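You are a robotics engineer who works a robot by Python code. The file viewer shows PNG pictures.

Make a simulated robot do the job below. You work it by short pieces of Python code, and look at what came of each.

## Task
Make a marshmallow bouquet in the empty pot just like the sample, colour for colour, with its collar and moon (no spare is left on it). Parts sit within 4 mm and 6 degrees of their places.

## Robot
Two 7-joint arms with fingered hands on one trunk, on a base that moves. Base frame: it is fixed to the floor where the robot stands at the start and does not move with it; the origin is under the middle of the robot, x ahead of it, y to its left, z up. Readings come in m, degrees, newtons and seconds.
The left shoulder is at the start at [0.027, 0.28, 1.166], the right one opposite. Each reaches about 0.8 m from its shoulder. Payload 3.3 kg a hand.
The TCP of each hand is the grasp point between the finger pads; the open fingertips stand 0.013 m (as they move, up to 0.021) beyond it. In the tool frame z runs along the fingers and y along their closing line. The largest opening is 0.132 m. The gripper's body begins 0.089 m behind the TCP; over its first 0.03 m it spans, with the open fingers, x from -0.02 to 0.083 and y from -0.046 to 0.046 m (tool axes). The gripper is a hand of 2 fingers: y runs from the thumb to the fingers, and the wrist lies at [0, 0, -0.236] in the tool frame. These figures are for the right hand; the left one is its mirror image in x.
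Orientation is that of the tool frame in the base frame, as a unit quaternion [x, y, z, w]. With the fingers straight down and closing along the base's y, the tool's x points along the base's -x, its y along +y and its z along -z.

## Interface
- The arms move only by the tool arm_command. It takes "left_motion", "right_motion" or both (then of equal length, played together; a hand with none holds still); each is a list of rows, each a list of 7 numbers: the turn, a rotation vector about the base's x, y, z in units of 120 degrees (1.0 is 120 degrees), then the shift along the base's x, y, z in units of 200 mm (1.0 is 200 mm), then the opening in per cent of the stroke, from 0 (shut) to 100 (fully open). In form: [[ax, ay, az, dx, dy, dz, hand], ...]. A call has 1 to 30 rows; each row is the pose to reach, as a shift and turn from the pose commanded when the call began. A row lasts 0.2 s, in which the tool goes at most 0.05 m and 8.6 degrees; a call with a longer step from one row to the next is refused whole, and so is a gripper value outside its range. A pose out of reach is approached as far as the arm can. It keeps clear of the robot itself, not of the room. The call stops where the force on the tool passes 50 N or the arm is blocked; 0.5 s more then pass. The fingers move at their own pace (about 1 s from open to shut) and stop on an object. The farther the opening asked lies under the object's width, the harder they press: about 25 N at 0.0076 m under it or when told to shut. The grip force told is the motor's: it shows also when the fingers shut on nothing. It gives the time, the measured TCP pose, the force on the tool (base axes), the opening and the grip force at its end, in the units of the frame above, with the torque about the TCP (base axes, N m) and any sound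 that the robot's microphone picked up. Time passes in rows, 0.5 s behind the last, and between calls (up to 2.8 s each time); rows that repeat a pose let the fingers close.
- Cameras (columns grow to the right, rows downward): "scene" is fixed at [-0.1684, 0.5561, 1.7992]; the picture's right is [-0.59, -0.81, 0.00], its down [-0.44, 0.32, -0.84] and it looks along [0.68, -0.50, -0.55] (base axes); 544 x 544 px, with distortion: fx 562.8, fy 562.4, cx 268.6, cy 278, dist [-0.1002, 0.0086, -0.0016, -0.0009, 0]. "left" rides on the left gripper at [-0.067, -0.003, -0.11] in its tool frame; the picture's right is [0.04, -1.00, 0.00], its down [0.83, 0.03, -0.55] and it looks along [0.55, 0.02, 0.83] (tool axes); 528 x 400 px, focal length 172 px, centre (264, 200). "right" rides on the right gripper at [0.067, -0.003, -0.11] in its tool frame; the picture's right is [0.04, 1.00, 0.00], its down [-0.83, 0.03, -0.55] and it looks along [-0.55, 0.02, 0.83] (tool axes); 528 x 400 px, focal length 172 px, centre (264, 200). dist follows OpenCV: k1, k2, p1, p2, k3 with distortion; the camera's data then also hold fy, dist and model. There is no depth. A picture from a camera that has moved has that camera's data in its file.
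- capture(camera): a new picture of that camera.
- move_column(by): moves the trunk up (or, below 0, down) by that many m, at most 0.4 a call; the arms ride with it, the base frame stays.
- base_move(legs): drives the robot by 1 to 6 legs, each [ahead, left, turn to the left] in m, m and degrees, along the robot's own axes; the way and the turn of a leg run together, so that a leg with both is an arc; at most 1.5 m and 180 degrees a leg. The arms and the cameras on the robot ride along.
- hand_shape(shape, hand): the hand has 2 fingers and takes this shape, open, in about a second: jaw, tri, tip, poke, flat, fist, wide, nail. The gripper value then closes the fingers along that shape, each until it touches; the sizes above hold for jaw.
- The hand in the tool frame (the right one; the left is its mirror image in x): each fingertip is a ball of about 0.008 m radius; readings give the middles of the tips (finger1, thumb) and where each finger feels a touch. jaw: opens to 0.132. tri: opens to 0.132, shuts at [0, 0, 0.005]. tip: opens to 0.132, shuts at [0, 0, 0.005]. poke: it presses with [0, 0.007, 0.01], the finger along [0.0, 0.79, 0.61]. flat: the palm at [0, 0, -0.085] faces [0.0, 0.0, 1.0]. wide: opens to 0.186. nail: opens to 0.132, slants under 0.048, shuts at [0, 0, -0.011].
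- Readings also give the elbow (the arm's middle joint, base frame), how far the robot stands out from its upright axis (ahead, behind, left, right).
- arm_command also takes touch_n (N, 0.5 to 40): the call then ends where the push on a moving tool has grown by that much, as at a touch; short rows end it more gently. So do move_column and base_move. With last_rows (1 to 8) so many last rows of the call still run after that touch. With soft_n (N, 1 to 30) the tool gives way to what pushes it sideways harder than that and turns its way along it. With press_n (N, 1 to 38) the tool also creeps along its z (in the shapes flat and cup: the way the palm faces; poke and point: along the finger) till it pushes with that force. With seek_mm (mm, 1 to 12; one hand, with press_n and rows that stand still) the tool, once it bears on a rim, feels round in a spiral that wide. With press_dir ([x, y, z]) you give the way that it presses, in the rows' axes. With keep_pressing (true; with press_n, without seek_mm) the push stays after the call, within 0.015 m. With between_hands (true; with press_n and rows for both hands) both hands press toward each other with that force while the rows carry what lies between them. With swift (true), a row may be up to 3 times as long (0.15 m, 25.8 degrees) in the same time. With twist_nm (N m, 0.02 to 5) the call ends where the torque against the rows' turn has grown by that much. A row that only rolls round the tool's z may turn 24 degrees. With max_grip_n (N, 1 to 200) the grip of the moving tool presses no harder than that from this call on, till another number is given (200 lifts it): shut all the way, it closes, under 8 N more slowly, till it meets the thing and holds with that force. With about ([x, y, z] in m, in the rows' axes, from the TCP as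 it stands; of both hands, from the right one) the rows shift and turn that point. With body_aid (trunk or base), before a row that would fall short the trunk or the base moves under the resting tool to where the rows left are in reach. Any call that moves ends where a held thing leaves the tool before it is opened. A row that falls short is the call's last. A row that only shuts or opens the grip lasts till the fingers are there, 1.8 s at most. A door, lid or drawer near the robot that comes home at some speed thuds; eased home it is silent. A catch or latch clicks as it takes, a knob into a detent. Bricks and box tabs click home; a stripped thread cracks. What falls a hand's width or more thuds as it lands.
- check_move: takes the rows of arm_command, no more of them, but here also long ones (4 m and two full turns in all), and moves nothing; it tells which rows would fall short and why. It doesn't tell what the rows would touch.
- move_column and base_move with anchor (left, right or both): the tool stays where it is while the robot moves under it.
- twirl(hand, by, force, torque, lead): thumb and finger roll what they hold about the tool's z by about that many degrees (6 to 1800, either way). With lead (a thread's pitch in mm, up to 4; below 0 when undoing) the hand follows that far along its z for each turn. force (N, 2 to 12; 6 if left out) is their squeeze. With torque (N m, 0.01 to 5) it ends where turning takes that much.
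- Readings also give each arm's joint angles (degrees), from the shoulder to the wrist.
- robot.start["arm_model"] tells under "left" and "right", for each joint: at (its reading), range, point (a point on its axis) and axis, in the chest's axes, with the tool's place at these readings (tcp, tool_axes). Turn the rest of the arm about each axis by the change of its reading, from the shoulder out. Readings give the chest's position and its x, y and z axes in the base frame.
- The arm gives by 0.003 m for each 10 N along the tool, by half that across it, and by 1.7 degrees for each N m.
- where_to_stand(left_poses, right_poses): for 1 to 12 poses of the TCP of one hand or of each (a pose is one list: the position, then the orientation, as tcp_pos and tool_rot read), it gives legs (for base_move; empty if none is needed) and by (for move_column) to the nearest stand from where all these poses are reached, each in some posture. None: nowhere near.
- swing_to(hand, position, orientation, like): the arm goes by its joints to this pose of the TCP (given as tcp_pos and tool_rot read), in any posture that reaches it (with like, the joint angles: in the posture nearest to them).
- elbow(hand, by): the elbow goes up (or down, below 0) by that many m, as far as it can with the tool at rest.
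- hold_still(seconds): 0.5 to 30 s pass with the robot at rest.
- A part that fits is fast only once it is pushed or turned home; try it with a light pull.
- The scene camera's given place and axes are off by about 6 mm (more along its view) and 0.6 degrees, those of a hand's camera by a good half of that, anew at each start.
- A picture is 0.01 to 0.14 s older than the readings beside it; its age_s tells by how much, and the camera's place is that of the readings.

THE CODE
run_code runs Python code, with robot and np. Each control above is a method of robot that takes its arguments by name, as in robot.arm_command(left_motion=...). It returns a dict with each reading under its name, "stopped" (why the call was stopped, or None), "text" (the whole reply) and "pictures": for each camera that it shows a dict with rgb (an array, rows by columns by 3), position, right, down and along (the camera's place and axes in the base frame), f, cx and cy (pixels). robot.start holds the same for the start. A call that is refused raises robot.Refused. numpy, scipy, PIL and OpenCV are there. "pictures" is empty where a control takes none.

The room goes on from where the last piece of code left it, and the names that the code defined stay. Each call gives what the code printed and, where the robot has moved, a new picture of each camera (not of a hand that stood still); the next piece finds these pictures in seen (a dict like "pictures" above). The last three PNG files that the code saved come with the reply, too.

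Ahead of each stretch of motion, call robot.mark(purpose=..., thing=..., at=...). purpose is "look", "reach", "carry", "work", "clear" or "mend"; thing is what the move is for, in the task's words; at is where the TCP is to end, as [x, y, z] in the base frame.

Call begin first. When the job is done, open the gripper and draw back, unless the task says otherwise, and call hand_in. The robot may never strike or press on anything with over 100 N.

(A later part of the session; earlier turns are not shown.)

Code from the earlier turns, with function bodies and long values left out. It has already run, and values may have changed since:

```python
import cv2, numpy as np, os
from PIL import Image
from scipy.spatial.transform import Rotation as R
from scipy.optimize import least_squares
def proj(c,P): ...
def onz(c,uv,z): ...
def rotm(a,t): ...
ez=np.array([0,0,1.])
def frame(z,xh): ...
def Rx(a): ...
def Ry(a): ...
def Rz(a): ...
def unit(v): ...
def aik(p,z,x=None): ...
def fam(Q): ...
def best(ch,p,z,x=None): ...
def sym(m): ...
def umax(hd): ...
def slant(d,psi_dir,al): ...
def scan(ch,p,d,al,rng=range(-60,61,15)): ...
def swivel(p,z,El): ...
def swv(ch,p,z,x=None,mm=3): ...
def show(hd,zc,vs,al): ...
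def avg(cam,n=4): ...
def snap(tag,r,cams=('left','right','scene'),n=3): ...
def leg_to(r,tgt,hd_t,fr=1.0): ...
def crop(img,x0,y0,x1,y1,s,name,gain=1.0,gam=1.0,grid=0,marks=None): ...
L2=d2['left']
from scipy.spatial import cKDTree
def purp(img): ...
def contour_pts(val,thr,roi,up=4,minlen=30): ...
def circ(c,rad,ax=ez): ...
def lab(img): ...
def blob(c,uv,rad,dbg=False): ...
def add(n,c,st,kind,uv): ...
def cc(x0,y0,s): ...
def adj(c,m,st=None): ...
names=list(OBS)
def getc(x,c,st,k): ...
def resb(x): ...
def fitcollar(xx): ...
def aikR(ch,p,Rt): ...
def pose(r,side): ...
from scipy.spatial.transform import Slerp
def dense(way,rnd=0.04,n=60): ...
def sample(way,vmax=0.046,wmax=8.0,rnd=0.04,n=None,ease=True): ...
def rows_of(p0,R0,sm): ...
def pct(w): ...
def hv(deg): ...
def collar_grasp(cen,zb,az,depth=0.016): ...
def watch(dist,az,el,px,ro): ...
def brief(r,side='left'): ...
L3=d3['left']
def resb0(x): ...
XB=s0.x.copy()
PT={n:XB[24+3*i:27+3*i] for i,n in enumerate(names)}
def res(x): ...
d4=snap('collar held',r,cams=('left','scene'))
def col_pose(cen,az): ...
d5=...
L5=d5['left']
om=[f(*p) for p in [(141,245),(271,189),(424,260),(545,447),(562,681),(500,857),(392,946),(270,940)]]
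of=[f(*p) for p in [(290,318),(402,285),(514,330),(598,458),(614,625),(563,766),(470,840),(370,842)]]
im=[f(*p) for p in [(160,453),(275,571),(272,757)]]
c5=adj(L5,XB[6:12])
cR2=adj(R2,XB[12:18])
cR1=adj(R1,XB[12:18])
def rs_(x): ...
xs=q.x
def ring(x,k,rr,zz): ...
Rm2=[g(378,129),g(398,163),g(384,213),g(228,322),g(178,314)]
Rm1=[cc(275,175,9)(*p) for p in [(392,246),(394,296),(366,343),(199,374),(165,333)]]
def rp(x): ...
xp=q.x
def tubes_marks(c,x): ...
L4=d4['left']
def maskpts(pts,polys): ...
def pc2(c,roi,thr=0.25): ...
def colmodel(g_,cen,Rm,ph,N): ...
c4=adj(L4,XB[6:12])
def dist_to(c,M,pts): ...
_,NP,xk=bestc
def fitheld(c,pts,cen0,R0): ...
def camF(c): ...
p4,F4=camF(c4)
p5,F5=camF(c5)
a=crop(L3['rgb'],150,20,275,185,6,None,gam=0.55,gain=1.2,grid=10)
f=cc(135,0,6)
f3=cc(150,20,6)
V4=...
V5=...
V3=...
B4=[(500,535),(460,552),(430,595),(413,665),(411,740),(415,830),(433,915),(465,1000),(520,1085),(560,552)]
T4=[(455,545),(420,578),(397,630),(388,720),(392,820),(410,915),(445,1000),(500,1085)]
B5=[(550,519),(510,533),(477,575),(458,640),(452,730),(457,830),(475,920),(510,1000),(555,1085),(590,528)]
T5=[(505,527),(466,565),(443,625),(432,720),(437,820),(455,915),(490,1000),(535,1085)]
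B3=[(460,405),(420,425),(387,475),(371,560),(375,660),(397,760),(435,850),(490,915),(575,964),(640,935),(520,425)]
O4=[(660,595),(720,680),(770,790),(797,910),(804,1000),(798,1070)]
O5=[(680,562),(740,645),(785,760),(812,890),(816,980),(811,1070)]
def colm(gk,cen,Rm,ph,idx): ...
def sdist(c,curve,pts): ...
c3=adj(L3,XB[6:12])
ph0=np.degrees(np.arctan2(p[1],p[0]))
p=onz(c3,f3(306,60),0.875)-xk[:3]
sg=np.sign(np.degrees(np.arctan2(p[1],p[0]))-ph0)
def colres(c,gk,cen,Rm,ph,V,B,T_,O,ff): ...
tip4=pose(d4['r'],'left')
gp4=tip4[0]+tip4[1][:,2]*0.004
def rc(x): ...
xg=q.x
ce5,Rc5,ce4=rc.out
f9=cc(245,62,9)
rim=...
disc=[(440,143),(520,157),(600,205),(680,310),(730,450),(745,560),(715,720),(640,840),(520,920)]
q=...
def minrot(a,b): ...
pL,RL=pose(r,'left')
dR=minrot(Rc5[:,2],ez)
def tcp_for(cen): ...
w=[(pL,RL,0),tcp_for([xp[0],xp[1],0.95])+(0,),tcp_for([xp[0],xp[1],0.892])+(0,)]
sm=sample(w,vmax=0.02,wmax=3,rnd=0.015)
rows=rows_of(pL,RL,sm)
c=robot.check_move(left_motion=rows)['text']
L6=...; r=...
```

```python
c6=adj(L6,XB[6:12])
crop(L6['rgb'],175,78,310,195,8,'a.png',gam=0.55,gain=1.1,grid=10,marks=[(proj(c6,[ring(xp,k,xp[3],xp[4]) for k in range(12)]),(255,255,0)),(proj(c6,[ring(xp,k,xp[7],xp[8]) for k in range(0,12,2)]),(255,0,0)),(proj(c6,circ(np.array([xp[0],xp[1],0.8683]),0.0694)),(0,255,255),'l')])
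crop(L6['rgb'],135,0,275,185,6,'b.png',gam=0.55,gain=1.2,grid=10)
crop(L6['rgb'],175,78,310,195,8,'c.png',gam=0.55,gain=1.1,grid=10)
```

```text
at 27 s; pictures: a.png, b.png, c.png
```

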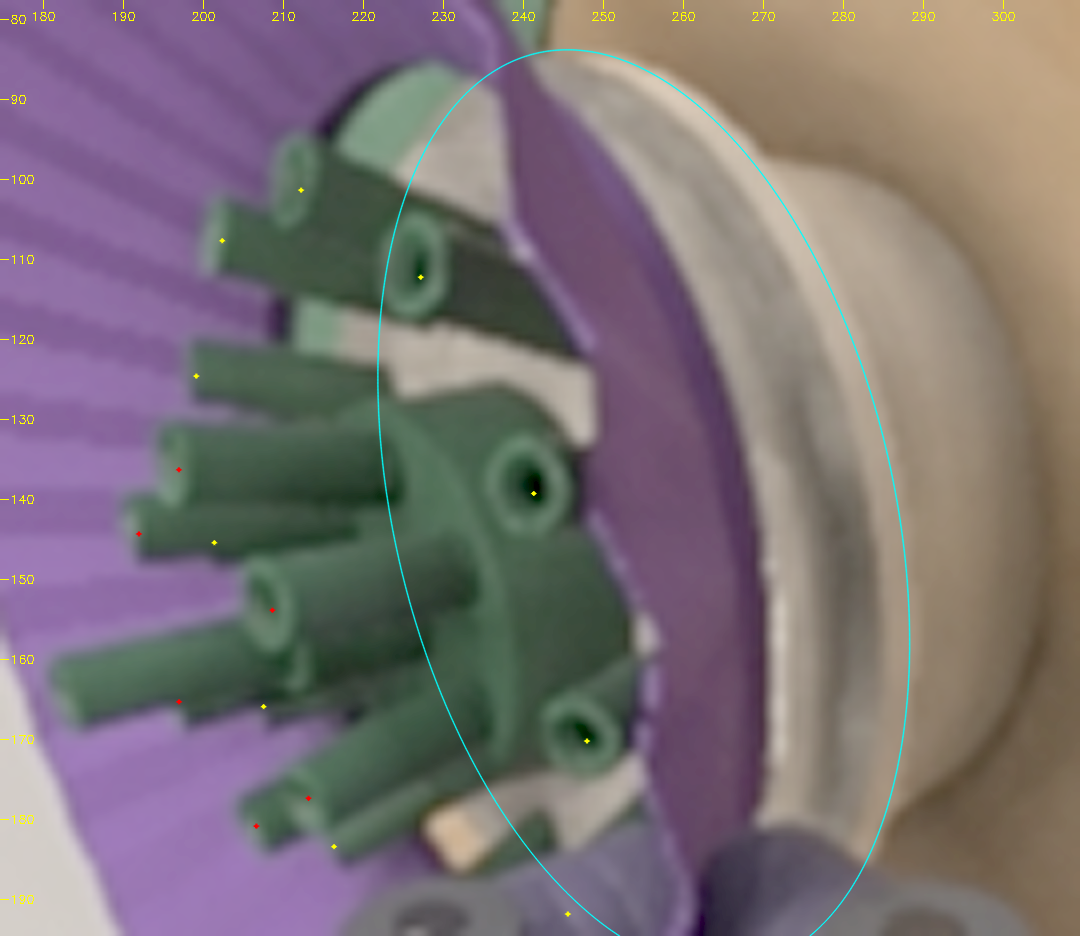

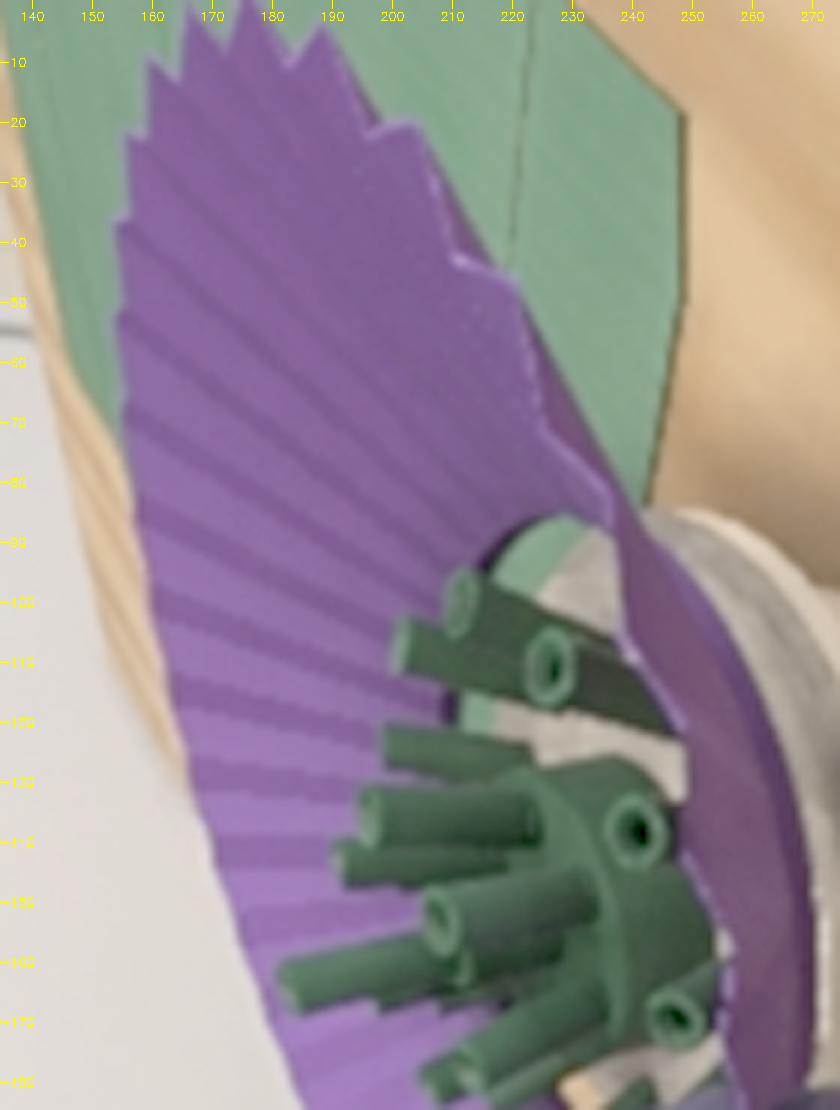

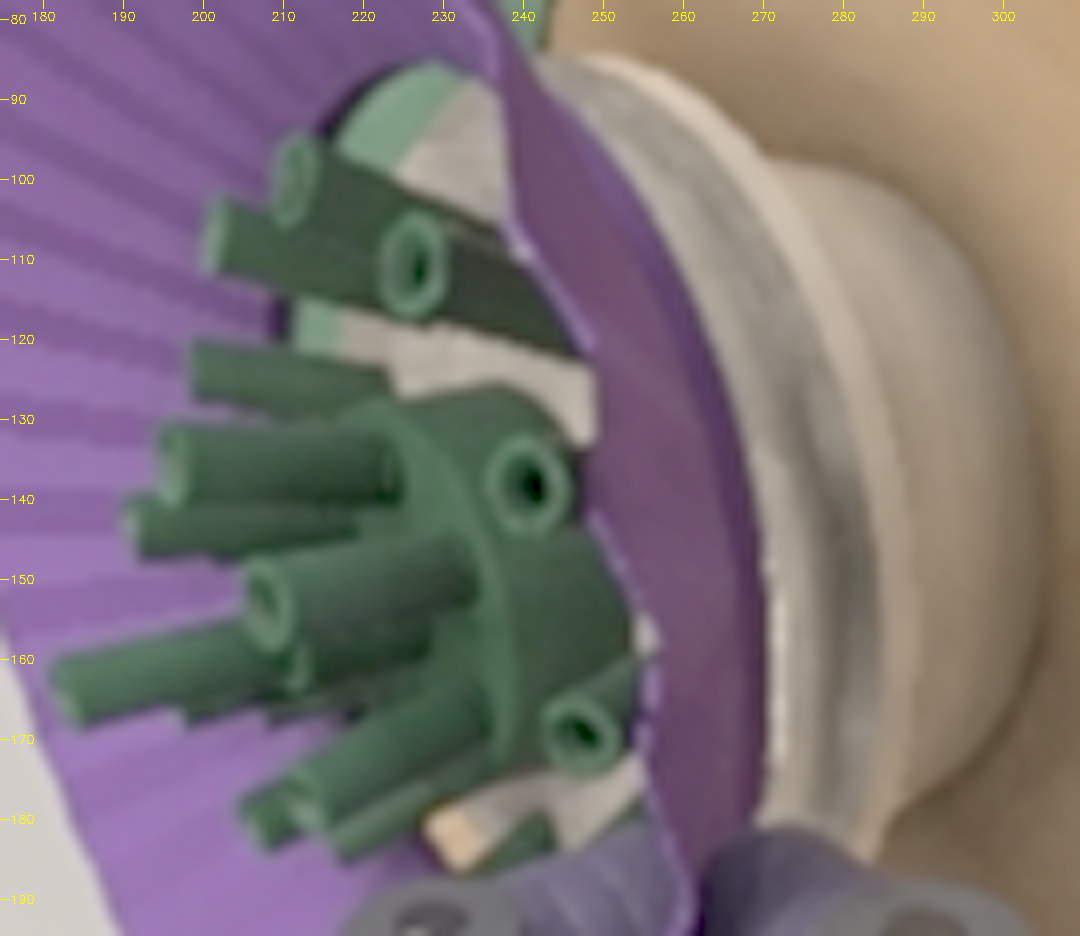

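```python
f8=cc(175,78,8)
def tube_pts(x):
    """x: cx,cy,phi,r_om,z_om,r_of,z_of,r_im,z_im,z_c"""
    d={}
    for k in range(12): d['o%d'%k]=ring(x,k,x[3],x[4]);d['f%d'%k]=ring(x,k,x[5],x[6])
    for k in range(0,12,2): d['i%d'%k]=ring(x,k,x[7],x[8])
    d['c']=np.array([x[0],x[1],x[9]]);return d
xp[9]=0.945
tp=tube_pts(xp)
def nearest(c,uv,pref):
    ks=[k for k in tp if k[0]==pref];return ks[np.argmin(np.linalg.norm(proj(c,[tp[k] for k in ks])-uv,axis=1))]
PO=[]  # pot observations: (raw camera, kind, {name:(uv,w)})
o5={**{'o%d'%(7-i):(uv,1) for i,uv in enumerate(om)},**{'f%d'%(7-i):(uv,.5) for i,uv in enumerate(of)},**{'i%d'%k:(uv,1) for k,uv in zip((6,4,2),im)}}
o6={nearest(c6,f8(*p),'o'):(f8(*p),w) for p,w in [((215,238),1),((293,179),1),((413,266),1),((527,484),1.3),((580,735),1.3),((194,370),.6)]}
o6.update({nearest(c6,f8(*p),'i'):(f8(*p),w) for p,w in [((174,464),1),((134,527),.7),((268,603),1.2),((305,803),.7),((254,825),.5)]});o6['c']=(f8(67,693),.7);print(o6.keys())
PO=[(L5,o5),(L6,o6)]
def camn(c,m,n): # mount error m, then reading noise n (world)
    c=adj(c,m);c['position']=c['position']+n[:3];Rn=R.from_rotvec(n[3:6]).as_matrix()
    for k in ('right','down','along'): c[k]=Rn@c[k]
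    return c
def rp(x):
    t=tube_pts(x);o=[]
    for j,(c,ob) in enumerate(PO):
        n=x[10+6*j:16+6*j];cj=camn(c,XB[6:12],n)
        for k,(uv,w) in ob.items(): o.append(w*(proj(cj,t[k])[0]-uv)/0.3)
        o.append(n/np.r_[[0.0008]*3,[0.002]*3])
    for c,L_ in ((cR2,Rm2),(cR1,Rm1)):
        a=proj(c,[t['o%d'%k] for k in range(12)])
        for uv in L_:
            dd=a-uv;o.append(dd[np.argmin(np.linalg.norm(dd,axis=1))]/1.2)
    return np.concatenate(o)
q=least_squares(rp,np.r_[xp,np.zeros(12)],x_scale=[.01,.01,1]+[.01]*19);xp2=q.x[:10];print(xp2,q.x[10:],np.sqrt(np.mean(q.fun**2)))
c6n=camn(L6,XB[6:12],q.x[16:22])
V6={-10:(118,315),-8:(116,224),-6:(126,135),-4:(147,58),-3:(177,85),-2:(187,2),-1:(222,57),1:(290,71),2:(322,22),3:(369,136),4:(417,121),5:(454,260),6:(515,282),7:(545,430),8:(611,494),9:(627,637),10:(685,727),11:(686,853),12:(735,950),13:(723,1043)}
B6=[(570,516),(530,528),(500,560),(460,715),(600,523)];O6=[(690,560),(745,640),(790,755),(815,890),(819,980),(812,1070)]
p6,F6=camF(c6n);ce6_0=p6+F6@F5.T@(ce5-p5);R6_0=F6@F5.T@Rc5;gp6=p6+F6@F4.T@(gp4-p4)
def rc(x):
    d_=R.from_rotvec(x[3:]).as_matrix();rc.out=(gp6+d_@(ce6_0-gp6)+x[:3],d_@R6_0)
    return np.r_[colres(c6n,xg[:7],*rc.out,xg[10],V6,B6,[],O6,f),x[:3]/0.0007*.3]
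q=least_squares(rc,np.zeros(6),x_scale=0.01);rc(q.x);ce6,Rc6=rc.out;print(q.x,np.sqrt(np.mean(q.fun**2)),ce6,Rc6[:,2])
rim6=[(560,53),(620,58),(690,90),(760,160),(830,280),(880,420),(908,560),(914,680),(900,790),(400,160),(440,112),(338,330)]
q=least_squares(lambda x:sdist(c6n,circ(np.array([xp2[0],xp2[1],x[1]]),x[0]),[f8(*v) for v in rim6]),[0.07,0.87],x_scale=0.01);print(q.x,q.fun.round(1))
```

```text
dict_keys(['o7', 'o6', 'o5', 'o4', 'o3', 'o8', 'i6', 'i8', 'i4', 'i2', 'i0', 'c'])
[ 0.5568 -0.5752 18.8513  0.0549  0.91    0.0436  0.8823  0.0254  0.932   0.9519] [-0.0008 -0.0001 -0.0001  0.0001 -0.0001  0.0004  0.0004  0.0001 -0.0003 -0.0003 -0.0004 -0.0008] 0.7252991512373743
[-0.      0.0001  0.0001  0.0148 -0.0043 -0.0045] 0.4335854015990671 [ 0.5551 -0.5774  0.8881] [-0.0031 -0.0201  0.9997]
[0.0698 0.8703] [ 2.3  1.3 -0.  -0.4 -0.3 -0.3 -0.6 -1.  -1.2 -0.6  1.  -3.9]
at 27 s; pictures: none, as the robot has not moved
```

```python
xp=xp2.copy()
pL,RL=pose(r,'left');dR=rotm(np.cross(Rc6[:,2],ez),np.arccos(Rc6[2,2])+np.radians(0.4))
def tcp_for(cen): return np.array(cen)+dR@(gp6-ce6)+(pL-gp6),dR@RL
sm=[tcp_for([xp[0],xp[1],z])+(0,) for z in (0.886,0.882,0.878,0.875,0.872,0.870,0.868)]
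r=robot.arm_command(left_motion=rows_of(pL,RL,sm),touch_n=2.5);brief(r);print([s[0].round(4) for s in sm])
d7=snap('collar set',r,cams=('left',));L7=d7['left'];crop(L7['rgb'],135,0,320,200,5,'a.png',gam=0.55,gain=1.1,grid=10)
```

```text
t 28.4 stop None p [0.5284, -0.477, 0.9053] F [-0.1, -0.7, 1.1] open 0.0 grip 18.4 q [-19.4, 18.7, -29.0, 99.3, 30.9, -27.4, 20.0] chest z 1.4202
   left_touch [[-0.0007, 0.0015, 0.0044], [0.0, 0.0001, 0.0044]]
   left joints allow a turn about the tool's z of [250.0, -140.0]
[array([ 0.5284, -0.4782,  0.9205]), array([ 0.5284, -0.4782,  0.9165]), array([ 0.5284, -0.4782,  0.9125]), array([ 0.5284, -0.4782,  0.9095]), array([ 0.5284, -0.4782,  0.9065]), array([ 0.5284, -0.4782,  0.9045]), array([ 0.5284, -0.4782,  0.9025])]
at 28 s; pictures: scene, left, a.png
```

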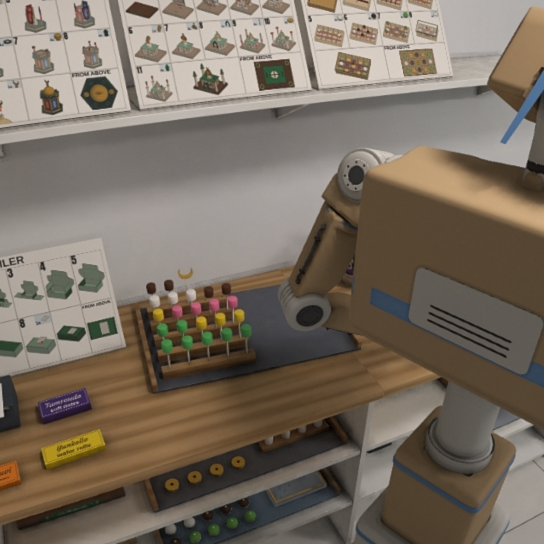

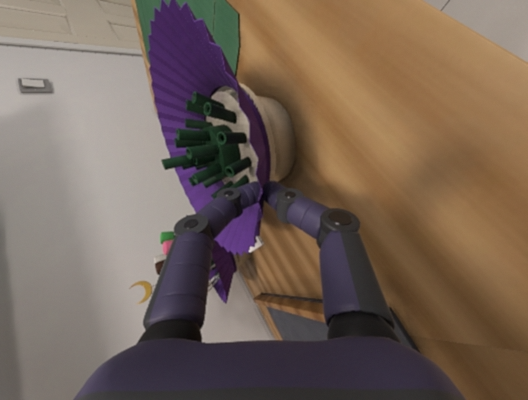

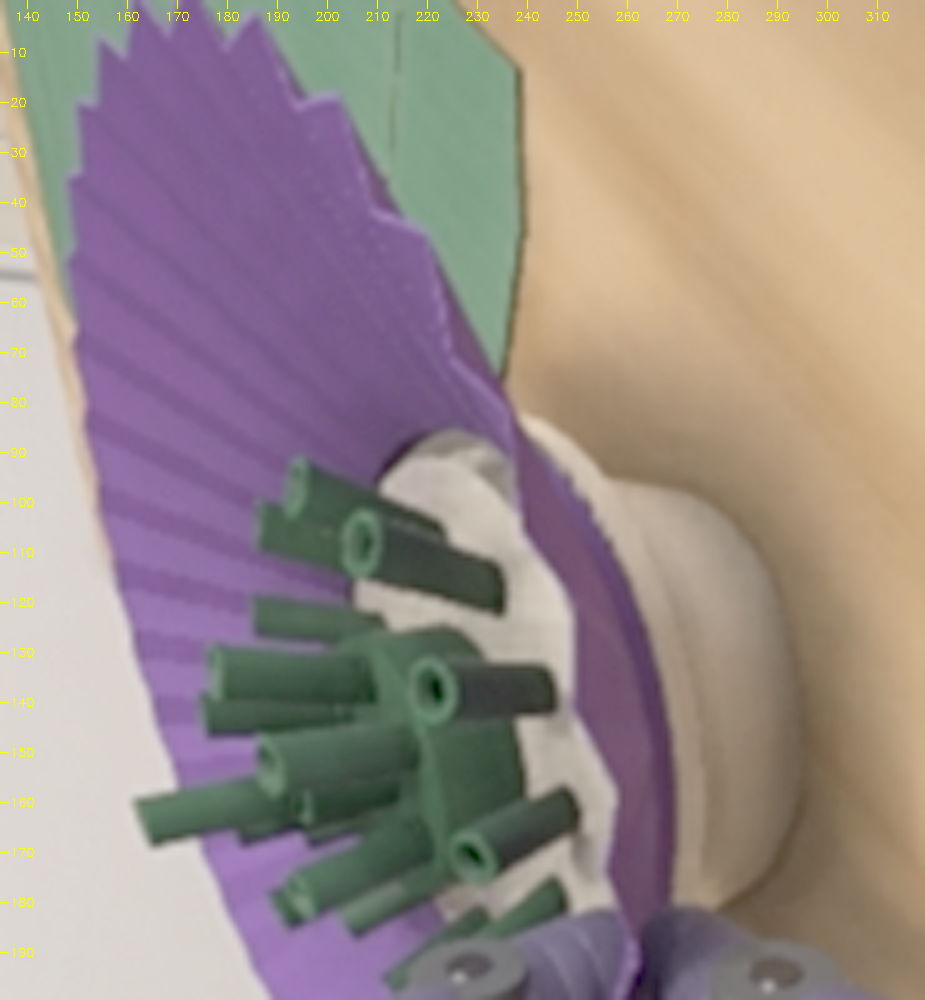

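```python
c7=adj(L7,XB[6:12]);tp=tube_pts(xp)
crop(L7['rgb'],135,0,275,185,6,'a.png',gam=0.55,gain=1.2,grid=10)
crop(L7['rgb'],155,78,290,200,8,'b.png',gam=0.55,gain=1.1,grid=10)
crop(L7['rgb'],120,215,290,320,6,'c.png',gam=0.7,grid=10)
```

```text
at 28 s; pictures: a.png, b.png, c.png
```

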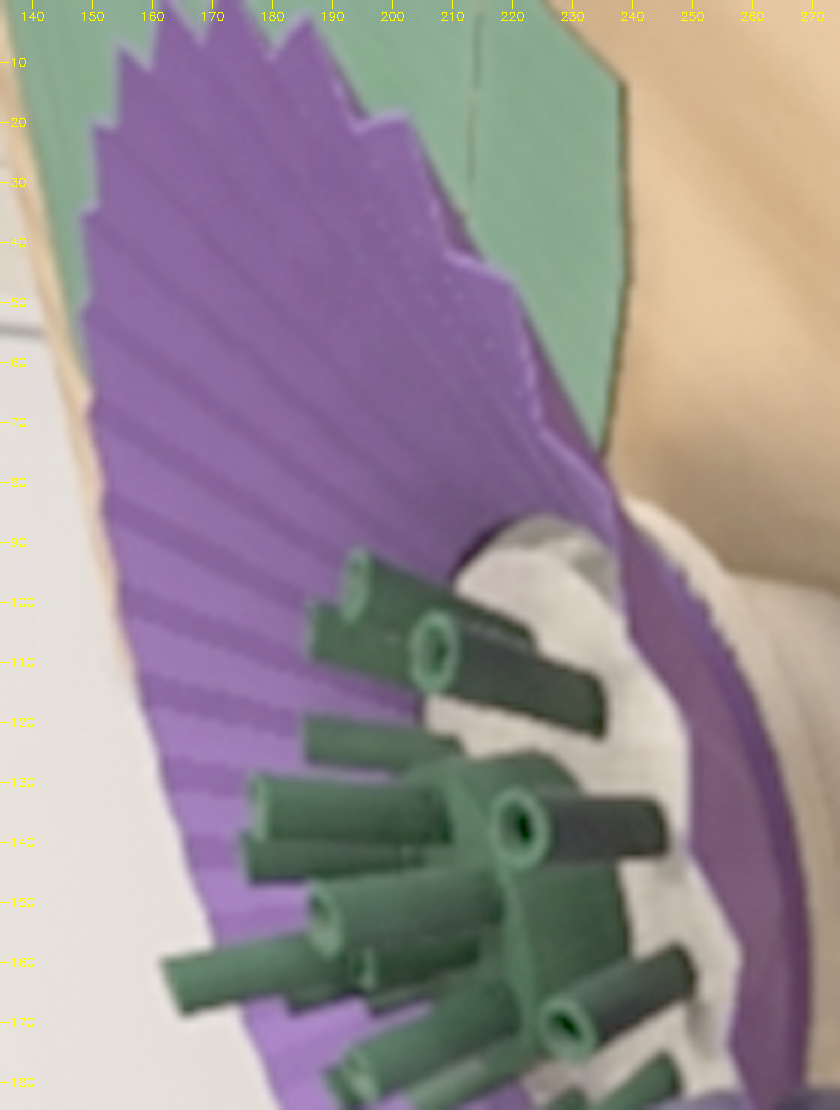

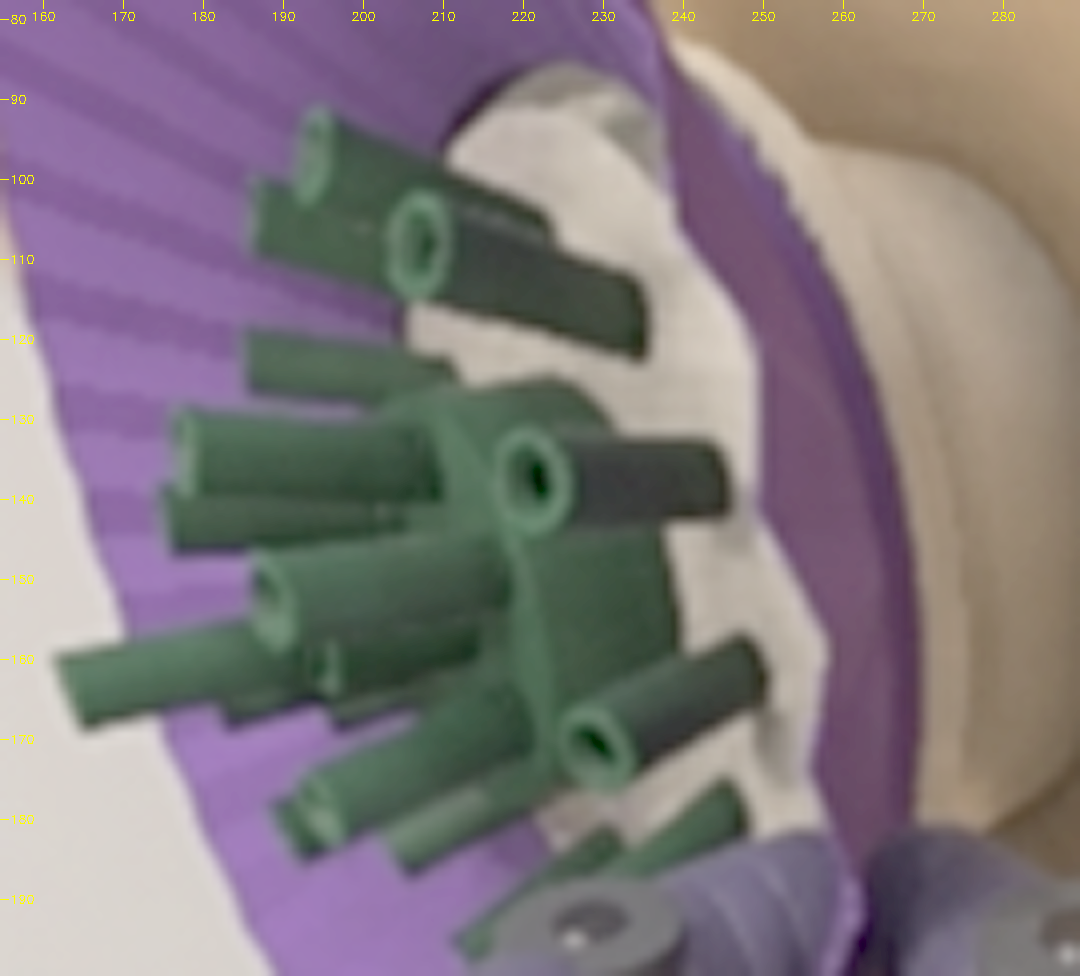

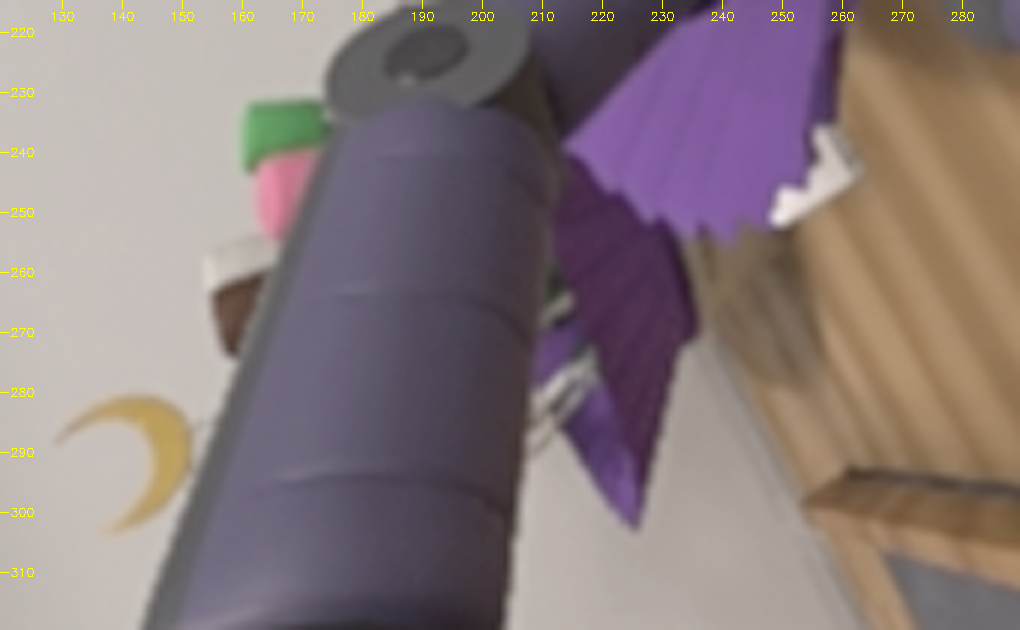

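```python
f8=cc(155,78,8)
o7={nearest(c7,f8(*p),'o'):(f8(*p),w) for p,w in [((257,218),.7),((314,156),1),((419,245),1.2),((533,480),1.3),((596,745),1.3),((246,360),.6),((398,856),.5)]}
o7.update({nearest(c7,f8(*p),'i'):(f8(*p),w) for p,w in [((184,452),1),((168,520),.7),((274,602),1.2),((318,812),.7)]});o7['c']=(f8(72,692),.7)
o7.update({nearest(c7,f8(*p),'f'):(f8(*p),w) for p,w in [((638,322),.4),((716,479),.4),((752,668),.4)]});print(o7.keys())
PO.append((L7,o7))
q=least_squares(rp,np.r_[xp,np.zeros(6*len(PO))],x_scale=[.01,.01,1]+[.01]*(7+6*len(PO)));xp=q.x[:10].copy();print(xp,q.x[10:],np.sqrt(np.mean(q.fun**2)))
c7n=camn(L7,XB[6:12],q.x[22:28])
V7={-10:(85,303),-8:(82,214),-6:(93,126),-4:(119,45),-3:(151,74),-1:(202,48),1:(272,63),2:(308,17),3:(357,132),4:(408,117),5:(448,257),6:(514,283),7:(542,428),8:(611,495),9:(629,637),10:(687,727),11:(688,855),12:(739,953),13:(728,1045)}
B7=[(545,514),(505,527),(470,562),(580,525)];O7=[(690,580),(740,665),(785,790),(808,920),(811,1000),(805,1070)]
p7,F7=camF(c7n);ce7_0=p7+F7@F6.T@(ce6-p6);R7_0=F7@F6.T@Rc6;gp7=p7+F7@F4.T@(gp4-p4)
def rc(x):
    d_=R.from_rotvec(x[3:]).as_matrix();rc.out=(gp7+d_@(ce7_0-gp7)+x[:3],d_@R7_0)
    return np.r_[colres(c7n,xg[:7],*rc.out,xg[10],V7,B7,[],O7,f),x[:3]/0.0007*.3]
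q=least_squares(rc,np.zeros(6),x_scale=0.01);rc(q.x);ce7,Rc7=rc.out;print(q.x,np.sqrt(np.mean(q.fun**2)),ce7,Rc7[:,2])
# sample's collar height for comparison
cL2=adj(L2,XB[6:12]);f7=cc(205,80,7)
pk=[(220,124),(302,83),(394,53),(492,44),(592,52),(681,78),(756,119),(822,171),(864,233),(888,296),(894,362),(149,181),(99,241),(66,303),(53,372)]
q=least_squares(lambda x:sdist(cL2,circ(np.array([x[0],x[1],x[2]]),xg[1]),[f7(*v) for v in pk]),[xs[0],xs[1],0.92],x_scale=0.01);print('sample collar',q.x,q.x[2]-xg[2],xs[:2],q.fun.round(1))
```

```text
dict_keys(['o7', 'o6', 'o5', 'o4', 'o3', 'o8', 'o11', 'i6', 'i8', 'i4', 'i2', 'c', 'f5', 'f4', 'f3'])
[ 0.5573 -0.5759 18.9397  0.0552  0.9088  0.0438  0.8807  0.0256  0.931   0.9511] [-0.001   0.0001 -0.0002  0.0003  0.0003  0.0008  0.0001  0.0003 -0.0008  0.      0.     -0.0005  0.0006 -0.0001  0.0007 -0.0011 -0.001  -0.0004] 0.7253903925630564
[ 0.0003 -0.0003  0.0001 -0.0298 -0.0132 -0.0044] 0.48272740475553155 [ 0.5577 -0.5773  0.8741] [-0.0153  0.0426  0.999 ]
sample collar [ 0.8643 -0.5941  0.9186] 0.8710465134938801 [ 0.8644 -0.5947] [ 0.1  0.3 -0.   0.2  0.   0.   0.1 -0.5 -0.2 -0.   0.5 -0.  -0.2 -0.4  0.3]
at 28 s; pictures: none, as the robot has not moved
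```

```python
CH=(np.array(r['chest position']),np.array(r['chest axes']).T)
TO,TI=23.5,12.0
def tube(n):
    if n=='c': return np.array([xp[0],xp[1],xp[9]]),ez.copy()
    k=int(n[1:]);t=np.radians(TO if n[0]=='o' else TI)
    return (ring(xp,k,xp[3],xp[4]) if n[0]=='o' else ring(xp,k,xp[7],xp[8])),hv(xp[2]+30*k)*np.sin(t)+ez*np.cos(t)
SEAT=0.0685;HR=0.0122;HH=0.012;SL=0.095
COL={**{'o%d'%k:('Y' if k%4==0 else 'P' if k%2==0 else 'G') for k in range(12)},**{'i%d'%k:('W' if k%4==0 else 'B') for k in range(0,12,2)}}
def cyl_d(P,c,a,rr=HR,hh=HH):
    d=P-c;z=d@a;rad=np.linalg.norm(d-z[:,None]*a,axis=1);q1=rad-rr;q2=np.abs(z)-hh
    return np.hypot(np.maximum(q1,0),np.maximum(q2,0))+np.minimum(np.maximum(q1,q2),0)
def claw(w):
    J=np.array([[w/2+.008,.005,.008],[w/2+.020,-.016,.0095],[w*.3+.039,-.047,.012],[.033,-.085,.013]]);o=[]
    for i in range(3):
        for t in np.linspace(0,1,6): y,z,rr=J[i]*(1-t)+J[i+1]*t;o+=[[0,y,z,rr],[0,-y,z,rr]]
    for x in (-.073,-.05,-.02,.01):
        for y in (-.036,0,.036): o+=[[x,y,-.099,.01],[x,y,-.125,.01]]
    return np.array(o)
GUP=0.002
def grasp_pose(c,d,az,al):
    z,e=slant(d,hv(az),al);Rt=frame(z,e*np.cos(np.radians(al))+d*np.sin(np.radians(al)));return c+d*GUP-0.005*z,Rt
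def clear(p,Rt,w,obs):
    C=claw(w);P=p+C[:,:3]@Rt.T
    return min([(cyl_d(P,c,a)-C[:,3]).min() for c,a in obs]+[0.05])
def vis(p,Rt,m,obs):
    cam=p+Rt@np.array([-.067,-.003,-.11]);P=m+np.linspace(0.02,1,40)[:,None]*(cam-m)
    return min([cyl_d(P,c,a).min() for c,a in obs]+[0.05])
def ikm(p,Rt):
    pl,zl=CH[1].T@(p-CH[0]),CH[1].T@Rt[:,2];Q,El,mg=aik(pl,zl,CH[1].T@Rt[:,0]);sw=swivel(pl,zl,El)
    k=(sw>-10)&(sw<50)&(Q[:,1]>8)&(Q[:,1]<85);return mg[k].max() if k.any() else -1
ALS=(25,30,35,40);AZS=list(range(-150,1,10))
IKM={}
for n in COL:
    m,d=tube(n)
    for al in ALS:
        for az in AZS:
            p,Rt=grasp_pose(m+SEAT*d,d,az,al);IKM[n,al,az]=min(ikm(p,Rt),ikm(p+0.045*d,Rt))
for al in ALS:
    print('al',al,'az -150..0')
    for n in COL: print('  %-4s'%n,''.join(sym(IKM[n,al,az]) for az in AZS),end='')
    print()
for al in ALS:
    print('rack al',al,'az -20..60')
    for n in names:
        if n[0] in 'GYPWB':
            print('  %-3s'%n,''.join(sym(min(ikm(*grasp_pose(PT[n]+dz*ez,ez,az,al)) for dz in (0,0.11))) for az in range(-20,61,10)),end='')
    print()
```

```text
al 25 az -150..0
  o0   .21...00100.1002  o1   ...0245666530625  o2   .136887665550676  o3   257665555601.211  o4   2.2664002..0....  o5   ..67766..110....  o6   .....5544.......  o7   ................  o8   ................  o9   ................  o10  ......367774....  o11  ...1366446666666  i0   .......020..3211  i2   ...0022007765321  i4   ..000888764210..  i6   ......54432110..  i8   330.............  i10  3440.....12332..
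al 30 az -150..0
  o0   .02..12333200543  o1   ...1468999983975  o2   .1469987655613.5  o3   367766566721.10.  o4   04766673.0......  o5   0089986.........  o6   .....66543......  o7   ................  o8   ................  o9   ......243.......  o10  .....37899985...  o11  ...1452223466676  i0   ....001001664321  i2   ..02467777775310  i4   ....01778.4210..  i6   ....0366543210..  i8   32......5443....  i10  142......45432..
al 35 az -150..0
  o0   ..1.02466642.754  o1   ...2589999888986  o2   .147998766661103  o3   36887666772.....  o4   277666782.......  o5   ..0990.0........  o6   ....88765.......  o7   ...222..........  o8   ....357.........  o9   .....47887......  o10  ....159999998...  o11  ...1321222367666  i0   ...0234430875421  i2   ..246877.6705310  i4   ..136767.1.20...  i6   ......88653210..  i8   32......65433...  i10  031...0...65432.
al 40 az -150..0
  o0   ....146899866864  o1   ...2699998778885  o2   .047999877771012  o3   36998778893.....  o4   487767894.......  o5   .269972.........  o6   ...0999.........  o7   ..2236997.......  o8   ...268999.......  o9   ....4799998.....  o10  ....269999999...  o11  ...0312444598766  i0   ...1467886986421  i2   .02699866711020.  i4   .04787673.......  i6   ...012997.......  i8   31..000086543...  i10  .30.01220075432.
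rack al 25 az -20..60
  G0  010456655  G1  ..23....3  G2  ........1  G3  ........0  G4  .......0.  G5  ...477765  G6  104566554  Y0  .34..5432  Y1  1....4321  Y2  ....4320.  Y3  125899988  P0  ...777765  P1  226666543  P2  356665432  P3  455554310  W0  .2577763.  W1  799999996  W2  589998876  B0  .27776654  B1  277765433  B2  .........  B3  .........
rack al 30 az -20..60
  G0  .0104...6  G1  .0.......  G2  .........  G3  ........1  G4  .........  G5  .00049876  G6  0205..764  Y0  1.....643  Y1  ......431  Y2  .....431.  Y3  124899998  P0  012999875  P1  .00887654  P2  027876532  P3  267765320  W0  .58999860  W1  689999997  W2  389999876  B0  149998654  B1  029876543  B2  .........  B3  ..2330...
rack al 35 az -20..60
  G0  .........  G1  .0.......  G2  .........  G3  ........1  G4  .......1.  G5  023459997  G6  012....75  Y0  0......53  Y1  ......531  Y2  .....53..  Y3  245899999  P0  244999986  P1  234.99764  P2  2..998642  P3  1..886420  W0  069999972  W1  589999998  W2  479999987  B0  469999754  B1  499997543  B2  .........  B3  .25764...
rack al 40 az -20..60
  G0  .........  G1  .........  G2  .........  G3  .........  G4  .......0.  G5  2444...98  G6  200....85  Y0  .......63  Y1  ......620  Y2  ......0..  Y3  468999999  P0  468999986  P1  46..99864  P2  ....99642  P3  ...897420  W0  .69999983  W1  689999998  W2  689999987  B0  689999864  B1  799998643  B2  .........  B3  .478862..
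at 28 s; pictures: none, as the robot has not moved
```

```python
def ikm(p,Rt,ch=None,lo=-25,hi=125):
    ch=ch or CH
    pl,zl=ch[1].T@(p-ch[0]),ch[1].T@Rt[:,2];Q,El,mg=aik(pl,zl,ch[1].T@Rt[:,0]);sw=swivel(pl,zl,El)
    k=(sw>lo)&(sw<hi)&(Q[:,1]>6)&(Q[:,1]<85);return mg[k].max() if k.any() else -1
for dzc in (0,0.05):
  ch=(CH[0]+dzc*ez,CH[1]);print('trunk',dzc)
  for al in (25,35):
    print(' al',al,'az -150..0')
    for n in COL:
        m,d=tube(n);print('  %-4s'%n,''.join(sym(min(ikm(*grasp_pose(m+(SEAT+e)*d,d,az,al),ch) for e in (0,0.045))) for az in AZS),end='')
    print('\n rack az -40..60')
    for n in names:
        if n[0] in 'GYPWB':
            print('  %-3s'%n,''.join(sym(min(ikm(*grasp_pose(PT[n]+dz*ez,ez,az,al),ch) for dz in (0,0.1))) for az in range(-40,61,10)),end='')
    print()
for n in ('G4','G2','Y2','P3'):
    for az in (-20,15,45):
        p,Rt=grasp_pose(PT[n],ez,az,35);print(n,az,swv(CH,p,Rt[:,2],Rt[:,0]),swv(CH,p+0.1*ez,Rt[:,2],Rt[:,0]))
```

```text
trunk 0
 al 25 az -150..0
  o0   3399999999999998  o1   9999999999999999  o2   9999987665556676  o3   8776655556654321  o4   8776677754210...  o5   9987766532100...  o6   5666555443......  o7   ................  o8   ................  o9   ................  o10  ......478875....  o11  ...3669999996666  i0   9999999999998642  i2   9999998777765321  i4   99998888764210..  i6   99999864432110..  i8   456898864433....  i10  3449999998643243
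 rack az -40..60
  G0  01224566665  G1  11223456554  G2  11002234432  G3  1.111004321  G4  2121012331.  G5  23356777776  G6  12245667654  Y0  22345666543  Y1  22345555421  Y2  22234554210  Y3  .3578999998  P0  23567888766  P1  23567777654  P2  33556665432  P3  33566654321  W0  ...2677763.  W1  .5899999996  W2  67899999887  B0  56788887654  B1  56777776543  B2  ...........  B3  ...........
 al 35 az -150..0
  o0   .499999999999986  o1   9999999999888986  o2   9999998876667653  o3   99887777774210..  o4   87766778421.....  o5   999999864310....  o6   99998876543.....  o7   ..688763........  o8   ...04799........  o9   ....0689994.....  o10  ....2899999981..  o11  ...4999999998666  i0   9999999999985421  i2   9999987766775310  i4   9999876787420...  i6   99999998653210..  i8   4999999965433...  i10  149999999975432.
 rack az -40..60
  G0  120232.5867  G1  2.000.00166  G2  .......0464  G3  ......03441  G4  .....11231.  G5  .3456699998  G6  24456687986  Y0  34534546864  Y1  44334427642  Y2  44445256420  Y3  .3567999999  P0  34567999986  P1  45669999865  P2  45669998643  P3  56666996431  W0  ..069999972  W1  .5689999998  W2  56799999997  B0  66799999865  B1  67899998643  B2  ...........  B3  ...26764...
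trunk 0.05
 al 25 az -150..0
  o0   ..39999999999999  o1   9999999999999999  o2   9999999999989999  o3   9999999999876544  o4   9995999986532210  o5   999999976543....  o6   688799987.......  o7   ................  o8   ................  o9   ................  o10  .........0......  o11  .....4899999996.  i0   5999999999999764  i2   9999999999998654  i4   9999999999754321  i6   9999998876543...  i8   157999988887....  i10  .27999999987777.
 rack az -40..60
  G0  13445579999  G1  23344467577  G2  32323343155  G3  12.01431454  G4  11123316643  G5  .3456899999  G6  34458999997  Y0  44568999876  Y1  44578538764  Y2  45554467643  Y3  ..158999986  P0  35799999999  P1  45899999997  P2  55899999875  P3  56899998654  W0  ...........  W1  ...356653..  W2  06899999972  B0  89999999997  B1  99999999987  B2  ...........  B3  ...........
 al 35 az -150..0
  o0   ...8999999999998  o1   5999999999999999  o2   9999999999999976  o3   9999999999743221  o4   999999996432100.  o5   999999997543....  o6   9999999997......  o7   ..599999........  o8   .....466........  o9   ......3553......  o10  ......6899971...  o11  ....299999999994  i0   2999999999999754  i2   9999999999997642  i4   9999999999753210  i6   9999999997643...  i8   1699999999886...  i10  .17999999999877.
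 rack az -40..60
  G0  14212224589  G1  400..02.379  G2  .010....577  G3  .11....3574  G4  .....045642  G5  .0678999999  G6  45665879999  Y0  56424438997  Y1  64234579974  Y2  63345489743  Y3  ...69999998  P0  06899999999  P1  67899999998  P2  68899999976  P3  78997999754  W0  .....343...  W1  ..16999973.  W2  07999999983  B0  88999999996  B1  89999999987  B2  ...........  B3  ...........
G4 -20 ...ll.....llllllllll........BBBl.... .....lllll....llll..................
G4 15 ...llll......lllll........lBl....... .....llll...lllllll....hhhhhBBBlllll
G4 45 llllllllll....lllll....lBll........l lllll....lllllllllll................
G2 -20 ....l......lllllllll.........hBBB... .....ll........lll..................
G2 15 ......ll...llllllll..........B...... ....lllll.....llll...........hBBll..
G2 45 .lllllllll.llllllllll......ll....... l........lllllllll....hhhhhhBBBBllll
Y2 -20 llll....llllllllllll.......hBl...... ...ll...ll....llll....hhh.hhhBBl....
Y2 15 .lllll.l..lllllllllll............... llll.....llllll.....hhhhhhhBBBBlllll
Y2 45 llllllllll....ll.....llllll.......ll lllll.....lllllllll....hhBhhhh......
P3 -20 llllllllllllllllllll.......ll......l ...lllll.....llllll.hhhhhhhhBBBlll..
P3 15 .lllll.lllllllllllll..l..ll......... lll........ll.....BBhhhhhhBBBBBlllll
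P3 45 llllllllllllllllBllllllllll......lll lllll.....lllllll.....hhBhhhhhl....l
at 28 s; pictures: none, as the robot has not moved
```

```python
ALS=(25,30,35,40,45);TN=list(COL);HEADS={n:(tube(n)[0]+SEAT*tube(n)[1],tube(n)[1]) for n in TN}
OPT={}
for n in TN:
    m,d=tube(n);L_=[]
    for al in ALS:
        for az in AZS:
            p,Rt=grasp_pose(m+SEAT*d,d,az,al);mg=min(ikm(p,Rt,lo=-15,hi=100),ikm(p+0.04*d,Rt,lo=-15,hi=100))
            if mg<8: continue
            cl=np.array([1 if o==n else min(clear(p+e*d,Rt,0.030,[HEADS[o]]) for e in (0,0.02)) for o in TN])
            vs_=np.array([1 if o==n else vis(p+0.035*d,Rt,m,[HEADS[o]]) for o in TN])
            L_.append((al,az,mg,cl,vs_))
    OPT[n]=(np.array([l[:3] for l in L_]),np.array([l[3] for l in L_]),np.array([l[4] for l in L_]))
def stepbest(n,mask):
    A,cl,vs_=OPT[n]
    c=cl[:,mask].min(1) if mask.any() else np.full(len(A),.05);v=vs_[:,mask].min(1) if mask.any() else np.full(len(A),.05)
    cost=np.maximum(0,8-c*1000)**2*0.3+np.maximum(0,7-v*1000)**2*0.1+np.maximum(0,20-A[:,2])**2*0.02+((A[:,1]+77)/25)**2*0.5+((A[:,0]-35)/10)**2*0.3
    i=np.argmin(cost);return cost[i],A[i],c[i],v[i]
beam={0:(0,[])}
for step in range(18):
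    nb={}
    for s_m,(c0,seq) in beam.items():
        mask=np.array([(s_m>>i)&1 for i in range(18)],bool)
        for i,n in enumerate(TN):
            if mask[i]: continue
            c,A,cl,v=stepbest(n,mask);k=s_m|(1<<i)
            if k not in nb or nb[k][0]>c0+c: nb[k]=(c0+c,seq+[(n,A,cl,v)])
    def look(k):
        mask=np.array([(k>>i)&1 for i in range(18)],bool);return sum(stepbest(n,mask)[0] for i,n in enumerate(TN) if not mask[i])
    ks=sorted(nb,key=lambda k:nb[k][0]+look(k))[:150];beam={k:nb[k] for k in ks}
c,seq=list(beam.values())[0];print(c)
for n,A,cl,v in seq: print(n,COL[n],A.round(),'clear',round(cl*1000,1),'vis',round(v*1000,1))
```

```text
7.1529152246723005
o7 G [ 35. -80.  23.] clear 50.0 vis 50.0
o6 P [ 35. -80.  20.] clear 20.3 vis 50.0
o5 G [ 35. -80.  21.] clear 26.5 vis 50.0
o9 G [ 35. -80.  29.] clear 32.0 vis 50.0
o10 P [ 35. -90.  28.] clear 8.5 vis 50.0
i6 B [ 35. -80.  25.] clear 7.7 vis 29.1
o11 G [ 35. -80.  38.] clear 15.9 vis 50.0
o8 Y [ 45. -60.  31.] clear 5.8 vis 9.0
i8 W [ 35. -70.  21.] clear 9.7 vis 7.9
i10 B [  35. -110.   32.] clear 6.9 vis 33.8
o4 Y [ 35. -80.  27.] clear 15.3 vis 50.0
i4 W [ 35. -80.  24.] clear 14.3 vis 17.5
i2 B [  35. -120.   36.] clear 10.4 vis 50.0
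i0 W [ 35. -70.  34.] clear 10.0 vis 7.5
o0 Y [  35. -100.   58.] clear 9.3 vis 50.0
o1 G [ 35. -80.  35.] clear 14.3 vis 50.0
o3 G [ 35. -90.  23.] clear 7.4 vis 50.0
o2 P [ 25. -40.  18.] clear 8.0 vis 15.0
at 28 s; pictures: none, as the robot has not moved
```

```python
def stepbest(n,mask):
    A,cl,vs_=OPT[n]
    c=cl[:,mask].min(1) if mask.any() else np.full(len(A),.05);v=vs_[:,mask].min(1) if mask.any() else np.full(len(A),.05)
    cost=np.maximum(0,11-c*1000)**2*0.2+np.maximum(0,9-v*1000)**2*0.1+np.maximum(0,20-A[:,2])**2*0.02+((A[:,1]+77)/25)**2*0.5+((A[:,0]-35)/10)**2*0.3
    i=np.argmin(cost);return cost[i],A[i],c[i],v[i]
def evalorder(o,pr=True):
    mask=np.zeros(18,bool);tot=0
    for n in o:
        c,A,cl,v=stepbest(n,mask);mask[TN.index(n)]=True;tot+=c
        if pr: print('%s %s %s c%.0f v%.0f'%(n,COL[n],A.round().astype(int),cl*1000,v*1000),end=' | ')
    if pr: print('\n',tot)
    return tot
o1_='o9 o8 o10 o7 o11 o6 o0 i8 i10 i6 i0 o5 o1 i4 i2 o4 o3 o2'.split();evalorder(o1_)
rs=np.random.RandomState(1)
def tot(o): return evalorder(o,False)+0.02*sum(abs(i-o1_.index(n)) for i,n in enumerate(o))
cur=list(o1_);cc_=tot(cur);bo,bc=cur,cc_
for it in range(12000):
    o=list(cur);i,j=rs.randint(18,size=2);o.insert(j,o.pop(i));c=tot(o)
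    if c<cc_ or rs.rand()<np.exp((cc_-c)/(1.0*(1-it/12000)+0.01)): cur,cc_=o,c
    if cc_<bc: bo,bc=cur,cc_
evalorder(bo)
```

```text
o9 G [ 35 -80  29] c50 v50 | o8 Y [ 45 -60  31] c6 v50 | o10 P [  35 -100   20] c12 v50 | o7 G [ 40 -70  27] c13 v50 | o11 G [ 35 -80  38] c16 v50 | o6 P [ 35 -80  20] c20 v50 | o0 Y [ 35 -80  49] c27 v50 | i8 W [ 35 -70  21] c16 v49 | i10 B [  35 -120   26] c8 v21 | i6 B [ 35 -80  25] c8 v43 | i0 W [  35 -110   49] c11 v23 | o5 G [ 35 -80  21] c21 v50 | o1 G [ 35 -80  35] c20 v50 | i4 W [ 35 -80  24] c14 v46 | i2 B [ 25 -20  12] c8 v12 | o4 Y [ 35 -80  27] c15 v50 | o3 G [  35 -100   23] c11 v50 | o2 P [ 25 -40  18] c8 v15 | 
 23.112535724067385
o9 G [ 35 -80  29] c50 v50 | o10 P [  35 -100   20] c12 v50 | o7 G [ 35 -80  23] c43 v50 | o8 Y [ 45 -60  31] c6 v14 | o6 P [ 35 -80  20] c20 v50 | o11 G [ 35 -80  38] c16 v50 | i6 B [  35 -100   22] c12 v47 | i8 W [ 35 -70  21] c10 v8 | o5 G [ 35 -80  21] c21 v50 | i10 B [  35 -120   26] c8 v29 | i4 W [ 35 -80  24] c14 v46 | i2 B [  35 -120   36] c10 v50 | i0 W [ 35 -70  34] c10 v8 | o0 Y [  35 -110   52] c12 v50 | o4 Y [ 35 -80  27] c15 v50 | o1 G [ 35 -80  35] c14 v50 | o3 G [  35 -100   23] c11 v50 | o2 P [ 25 -40  18] c8 v15 | 
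 17.127012458956564
at 28 s; pictures: none, as the robot has not moved
```

```python
RACK={n:PT[n].copy() for n in names if n[0] in 'GYPWB'}
MOONR=RACK['B3']+(RACK['B3']-RACK['B2']);MOONR[2]=0.955
PLACED={}
def obst(skip=()):
    o={}
    for n,c in RACK.items():
        if n not in skip: o[n]=(c,ez,HR,HH);o[n+'s']=(c-0.05*ez,ez,0.002,0.04)
    if MOONR is not None and 'M' not in skip: o['M']=(MOONR,ez,0.022,0.022);o['Ms']=(MOONR-0.06*ez,ez,0.002,0.05)
    for n,(c,d) in PLACED.items():
        if n not in skip: o[n]=(c,d,HR,HH) if n!='c' else (c,d,0.022,0.022);o[n+'s']=(c-0.04*d,d,0.002,0.03)
    for n in list(COL)+['c']:
        if n not in skip: m,d=tube(n);o['t'+n]=(m-0.015*d,d,0.005,0.015)
    o['sample']=(np.array([xs[0],xs[1],0.92]),ez,0.115,0.092);o['smoon']=(np.array([xs[0],xs[1],1.04]),ez,0.025,0.04)
    o['table']=(np.array([0.8,-0.3,0.72]),ez,2,0.11)
    return o
def collar_d(P):
    d=P-np.array([xp[0],xp[1],0.871]);q=np.stack([np.hypot(d[:,0],d[:,1]),d[:,2]],1);a=np.array([0.064,0.004]);b=np.array([0.1135,0.0476])
    t=np.clip((q-a)@(b-a)/((b-a)@(b-a)),0,1);return np.linalg.norm(q-a-t[:,None]*(b-a),axis=1)-0.002
def pathclear(way,skip=(),held=None,rnd=0.04,top=3,nocollar=False):
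    Pd,Rd,Od=dense(way,rnd);idx=np.arange(0,len(Pd),8);O=obst(skip);res={}
    allP=[];allr=[]
    for i in idx:
        w=max(Od[i]*0.00132,0.024 if held is not None else 0);C=np.vstack([claw(w),[[0,0,z,.045] for z in (-.16,-.2,-.24)]])
        if held is not None: C=np.vstack([C,held])
        allP.append(Pd[i]+C[:,:3]@Rd[int(i)].as_matrix().T);allr.append(C[:,3])
    P=np.concatenate(allP);rr=np.concatenate(allr);nC=len(allr[0])
    for n,(c,a,r_,h_) in O.items():
        dd=cyl_d(P,c,a,r_,h_)-rr;j=np.argmin(dd);res[n]=(dd[j],j//nC/len(idx))
    if not nocollar: dd=collar_d(P)-rr;j=np.argmin(dd);res['collar']=(dd[j],j//nC/len(idx))
    return [(n,round(v[0]*1000,1),round(v[1],2)) for n,v in sorted(res.items(),key=lambda kv:kv[1][0])[:top]]
def held_pts(al):
    p,Rt=grasp_pose(np.zeros(3),ez,0,al)
    return np.array([[*(Rt.T@(-s*ez-p)),0.002] for s in np.linspace(0.015,SL-0.004,12)]+[[*(Rt.T@(-p)),0.016]])
def slerp(Ra,Rb,t): return Slerp([0,1],R.from_matrix([Ra,Rb]))(t).as_matrix()
WO=pct(0.038)
def chk(p0,R0,way):
    t=robot.check_move(left_motion=rows_of(p0,R0,way))['text'].split('\n')[0];return t
pL,RL=pose(r,'left')
for n,al,az in [('G4',35,20),('G4',35,40),('G4',35,-20),('G3',35,40),('G6',35,30),('G5',35,30)]:
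    pg,Rg=grasp_pose(RACK[n],ez,az,al);m,d=tube('o9');pi_,Ri=grasp_pose(m+(SL+0.008)*d,d,-80,al)
    p1=pL-0.045*RL[:,2]
    way=[(p1,RL,20),(np.array([0.62,-0.30,1.0]),slerp(RL,Rg,.5),WO),(pg-0.04*Rg[:,2]+0.01*ez,Rg,WO),(pg,Rg,WO),(pg+0.04*ez,Rg,0),(np.array([0.68,-0.25,1.05]),slerp(Rg,Ri,.4),0),(pi_+0.04*d,Ri,0),(pi_,Ri,0),(pi_-0.035*d,Ri,0)]
    print(n,al,az,chk(pL,RL,way))
```

```text
G4 35 20 left hand would fall short: row 3, 6 (row 3: the arm would meet the robot's body; short by 0.241 m and 31.0 degrees; another posture of the arm reaches the last pose; with body_aid the robot looks for a place from which the rows are in reach)
G4 35 40 left hand would fall short: row 2, 3, 4, 5, 6, 7, 8, 9 (row 2: the arm would meet the robot's body; short by 0.028 m and 6.0 degrees; another posture of the arm reaches the last pose; with body_aid the robot looks for a place from which the rows are in reach)
G4 35 -20 left hand would fall short: row 6, 7, 8, 9 (row 6: joint 4 at its end (1 is at the shoulder); short by 0.03 m and 4.0 degrees; another posture of the arm reaches the last pose; with body_aid the robot looks for a place from which the rows are in reach)
G3 35 40 left hand would fall short: row 2, 3, 4, 5, 6, 7, 8, 9 (row 2: the arm would meet the robot's body; short by 0.028 m and 6.0 degrees; another posture of the arm reaches the last pose; with body_aid the robot looks for a place from which the rows are in reach)
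G6 35 30 left hand would fall short: row 2, 3, 6 (row 2: the arm would meet the robot's body; short by 0.017 m and 3.0 degrees; another posture of the arm reaches the last pose; with body_aid the robot looks for a place from which the rows are in reach)
G5 35 30 left hand would fall short: row 2, 3, 6, 7, 8, 9 (row 2: the arm would meet the robot's body; short by 0.017 m and 3.0 degrees; another posture of the arm reaches the last pose; with body_aid the robot looks for a place from which the rows are in reach)
at 28 s; pictures: scene
```

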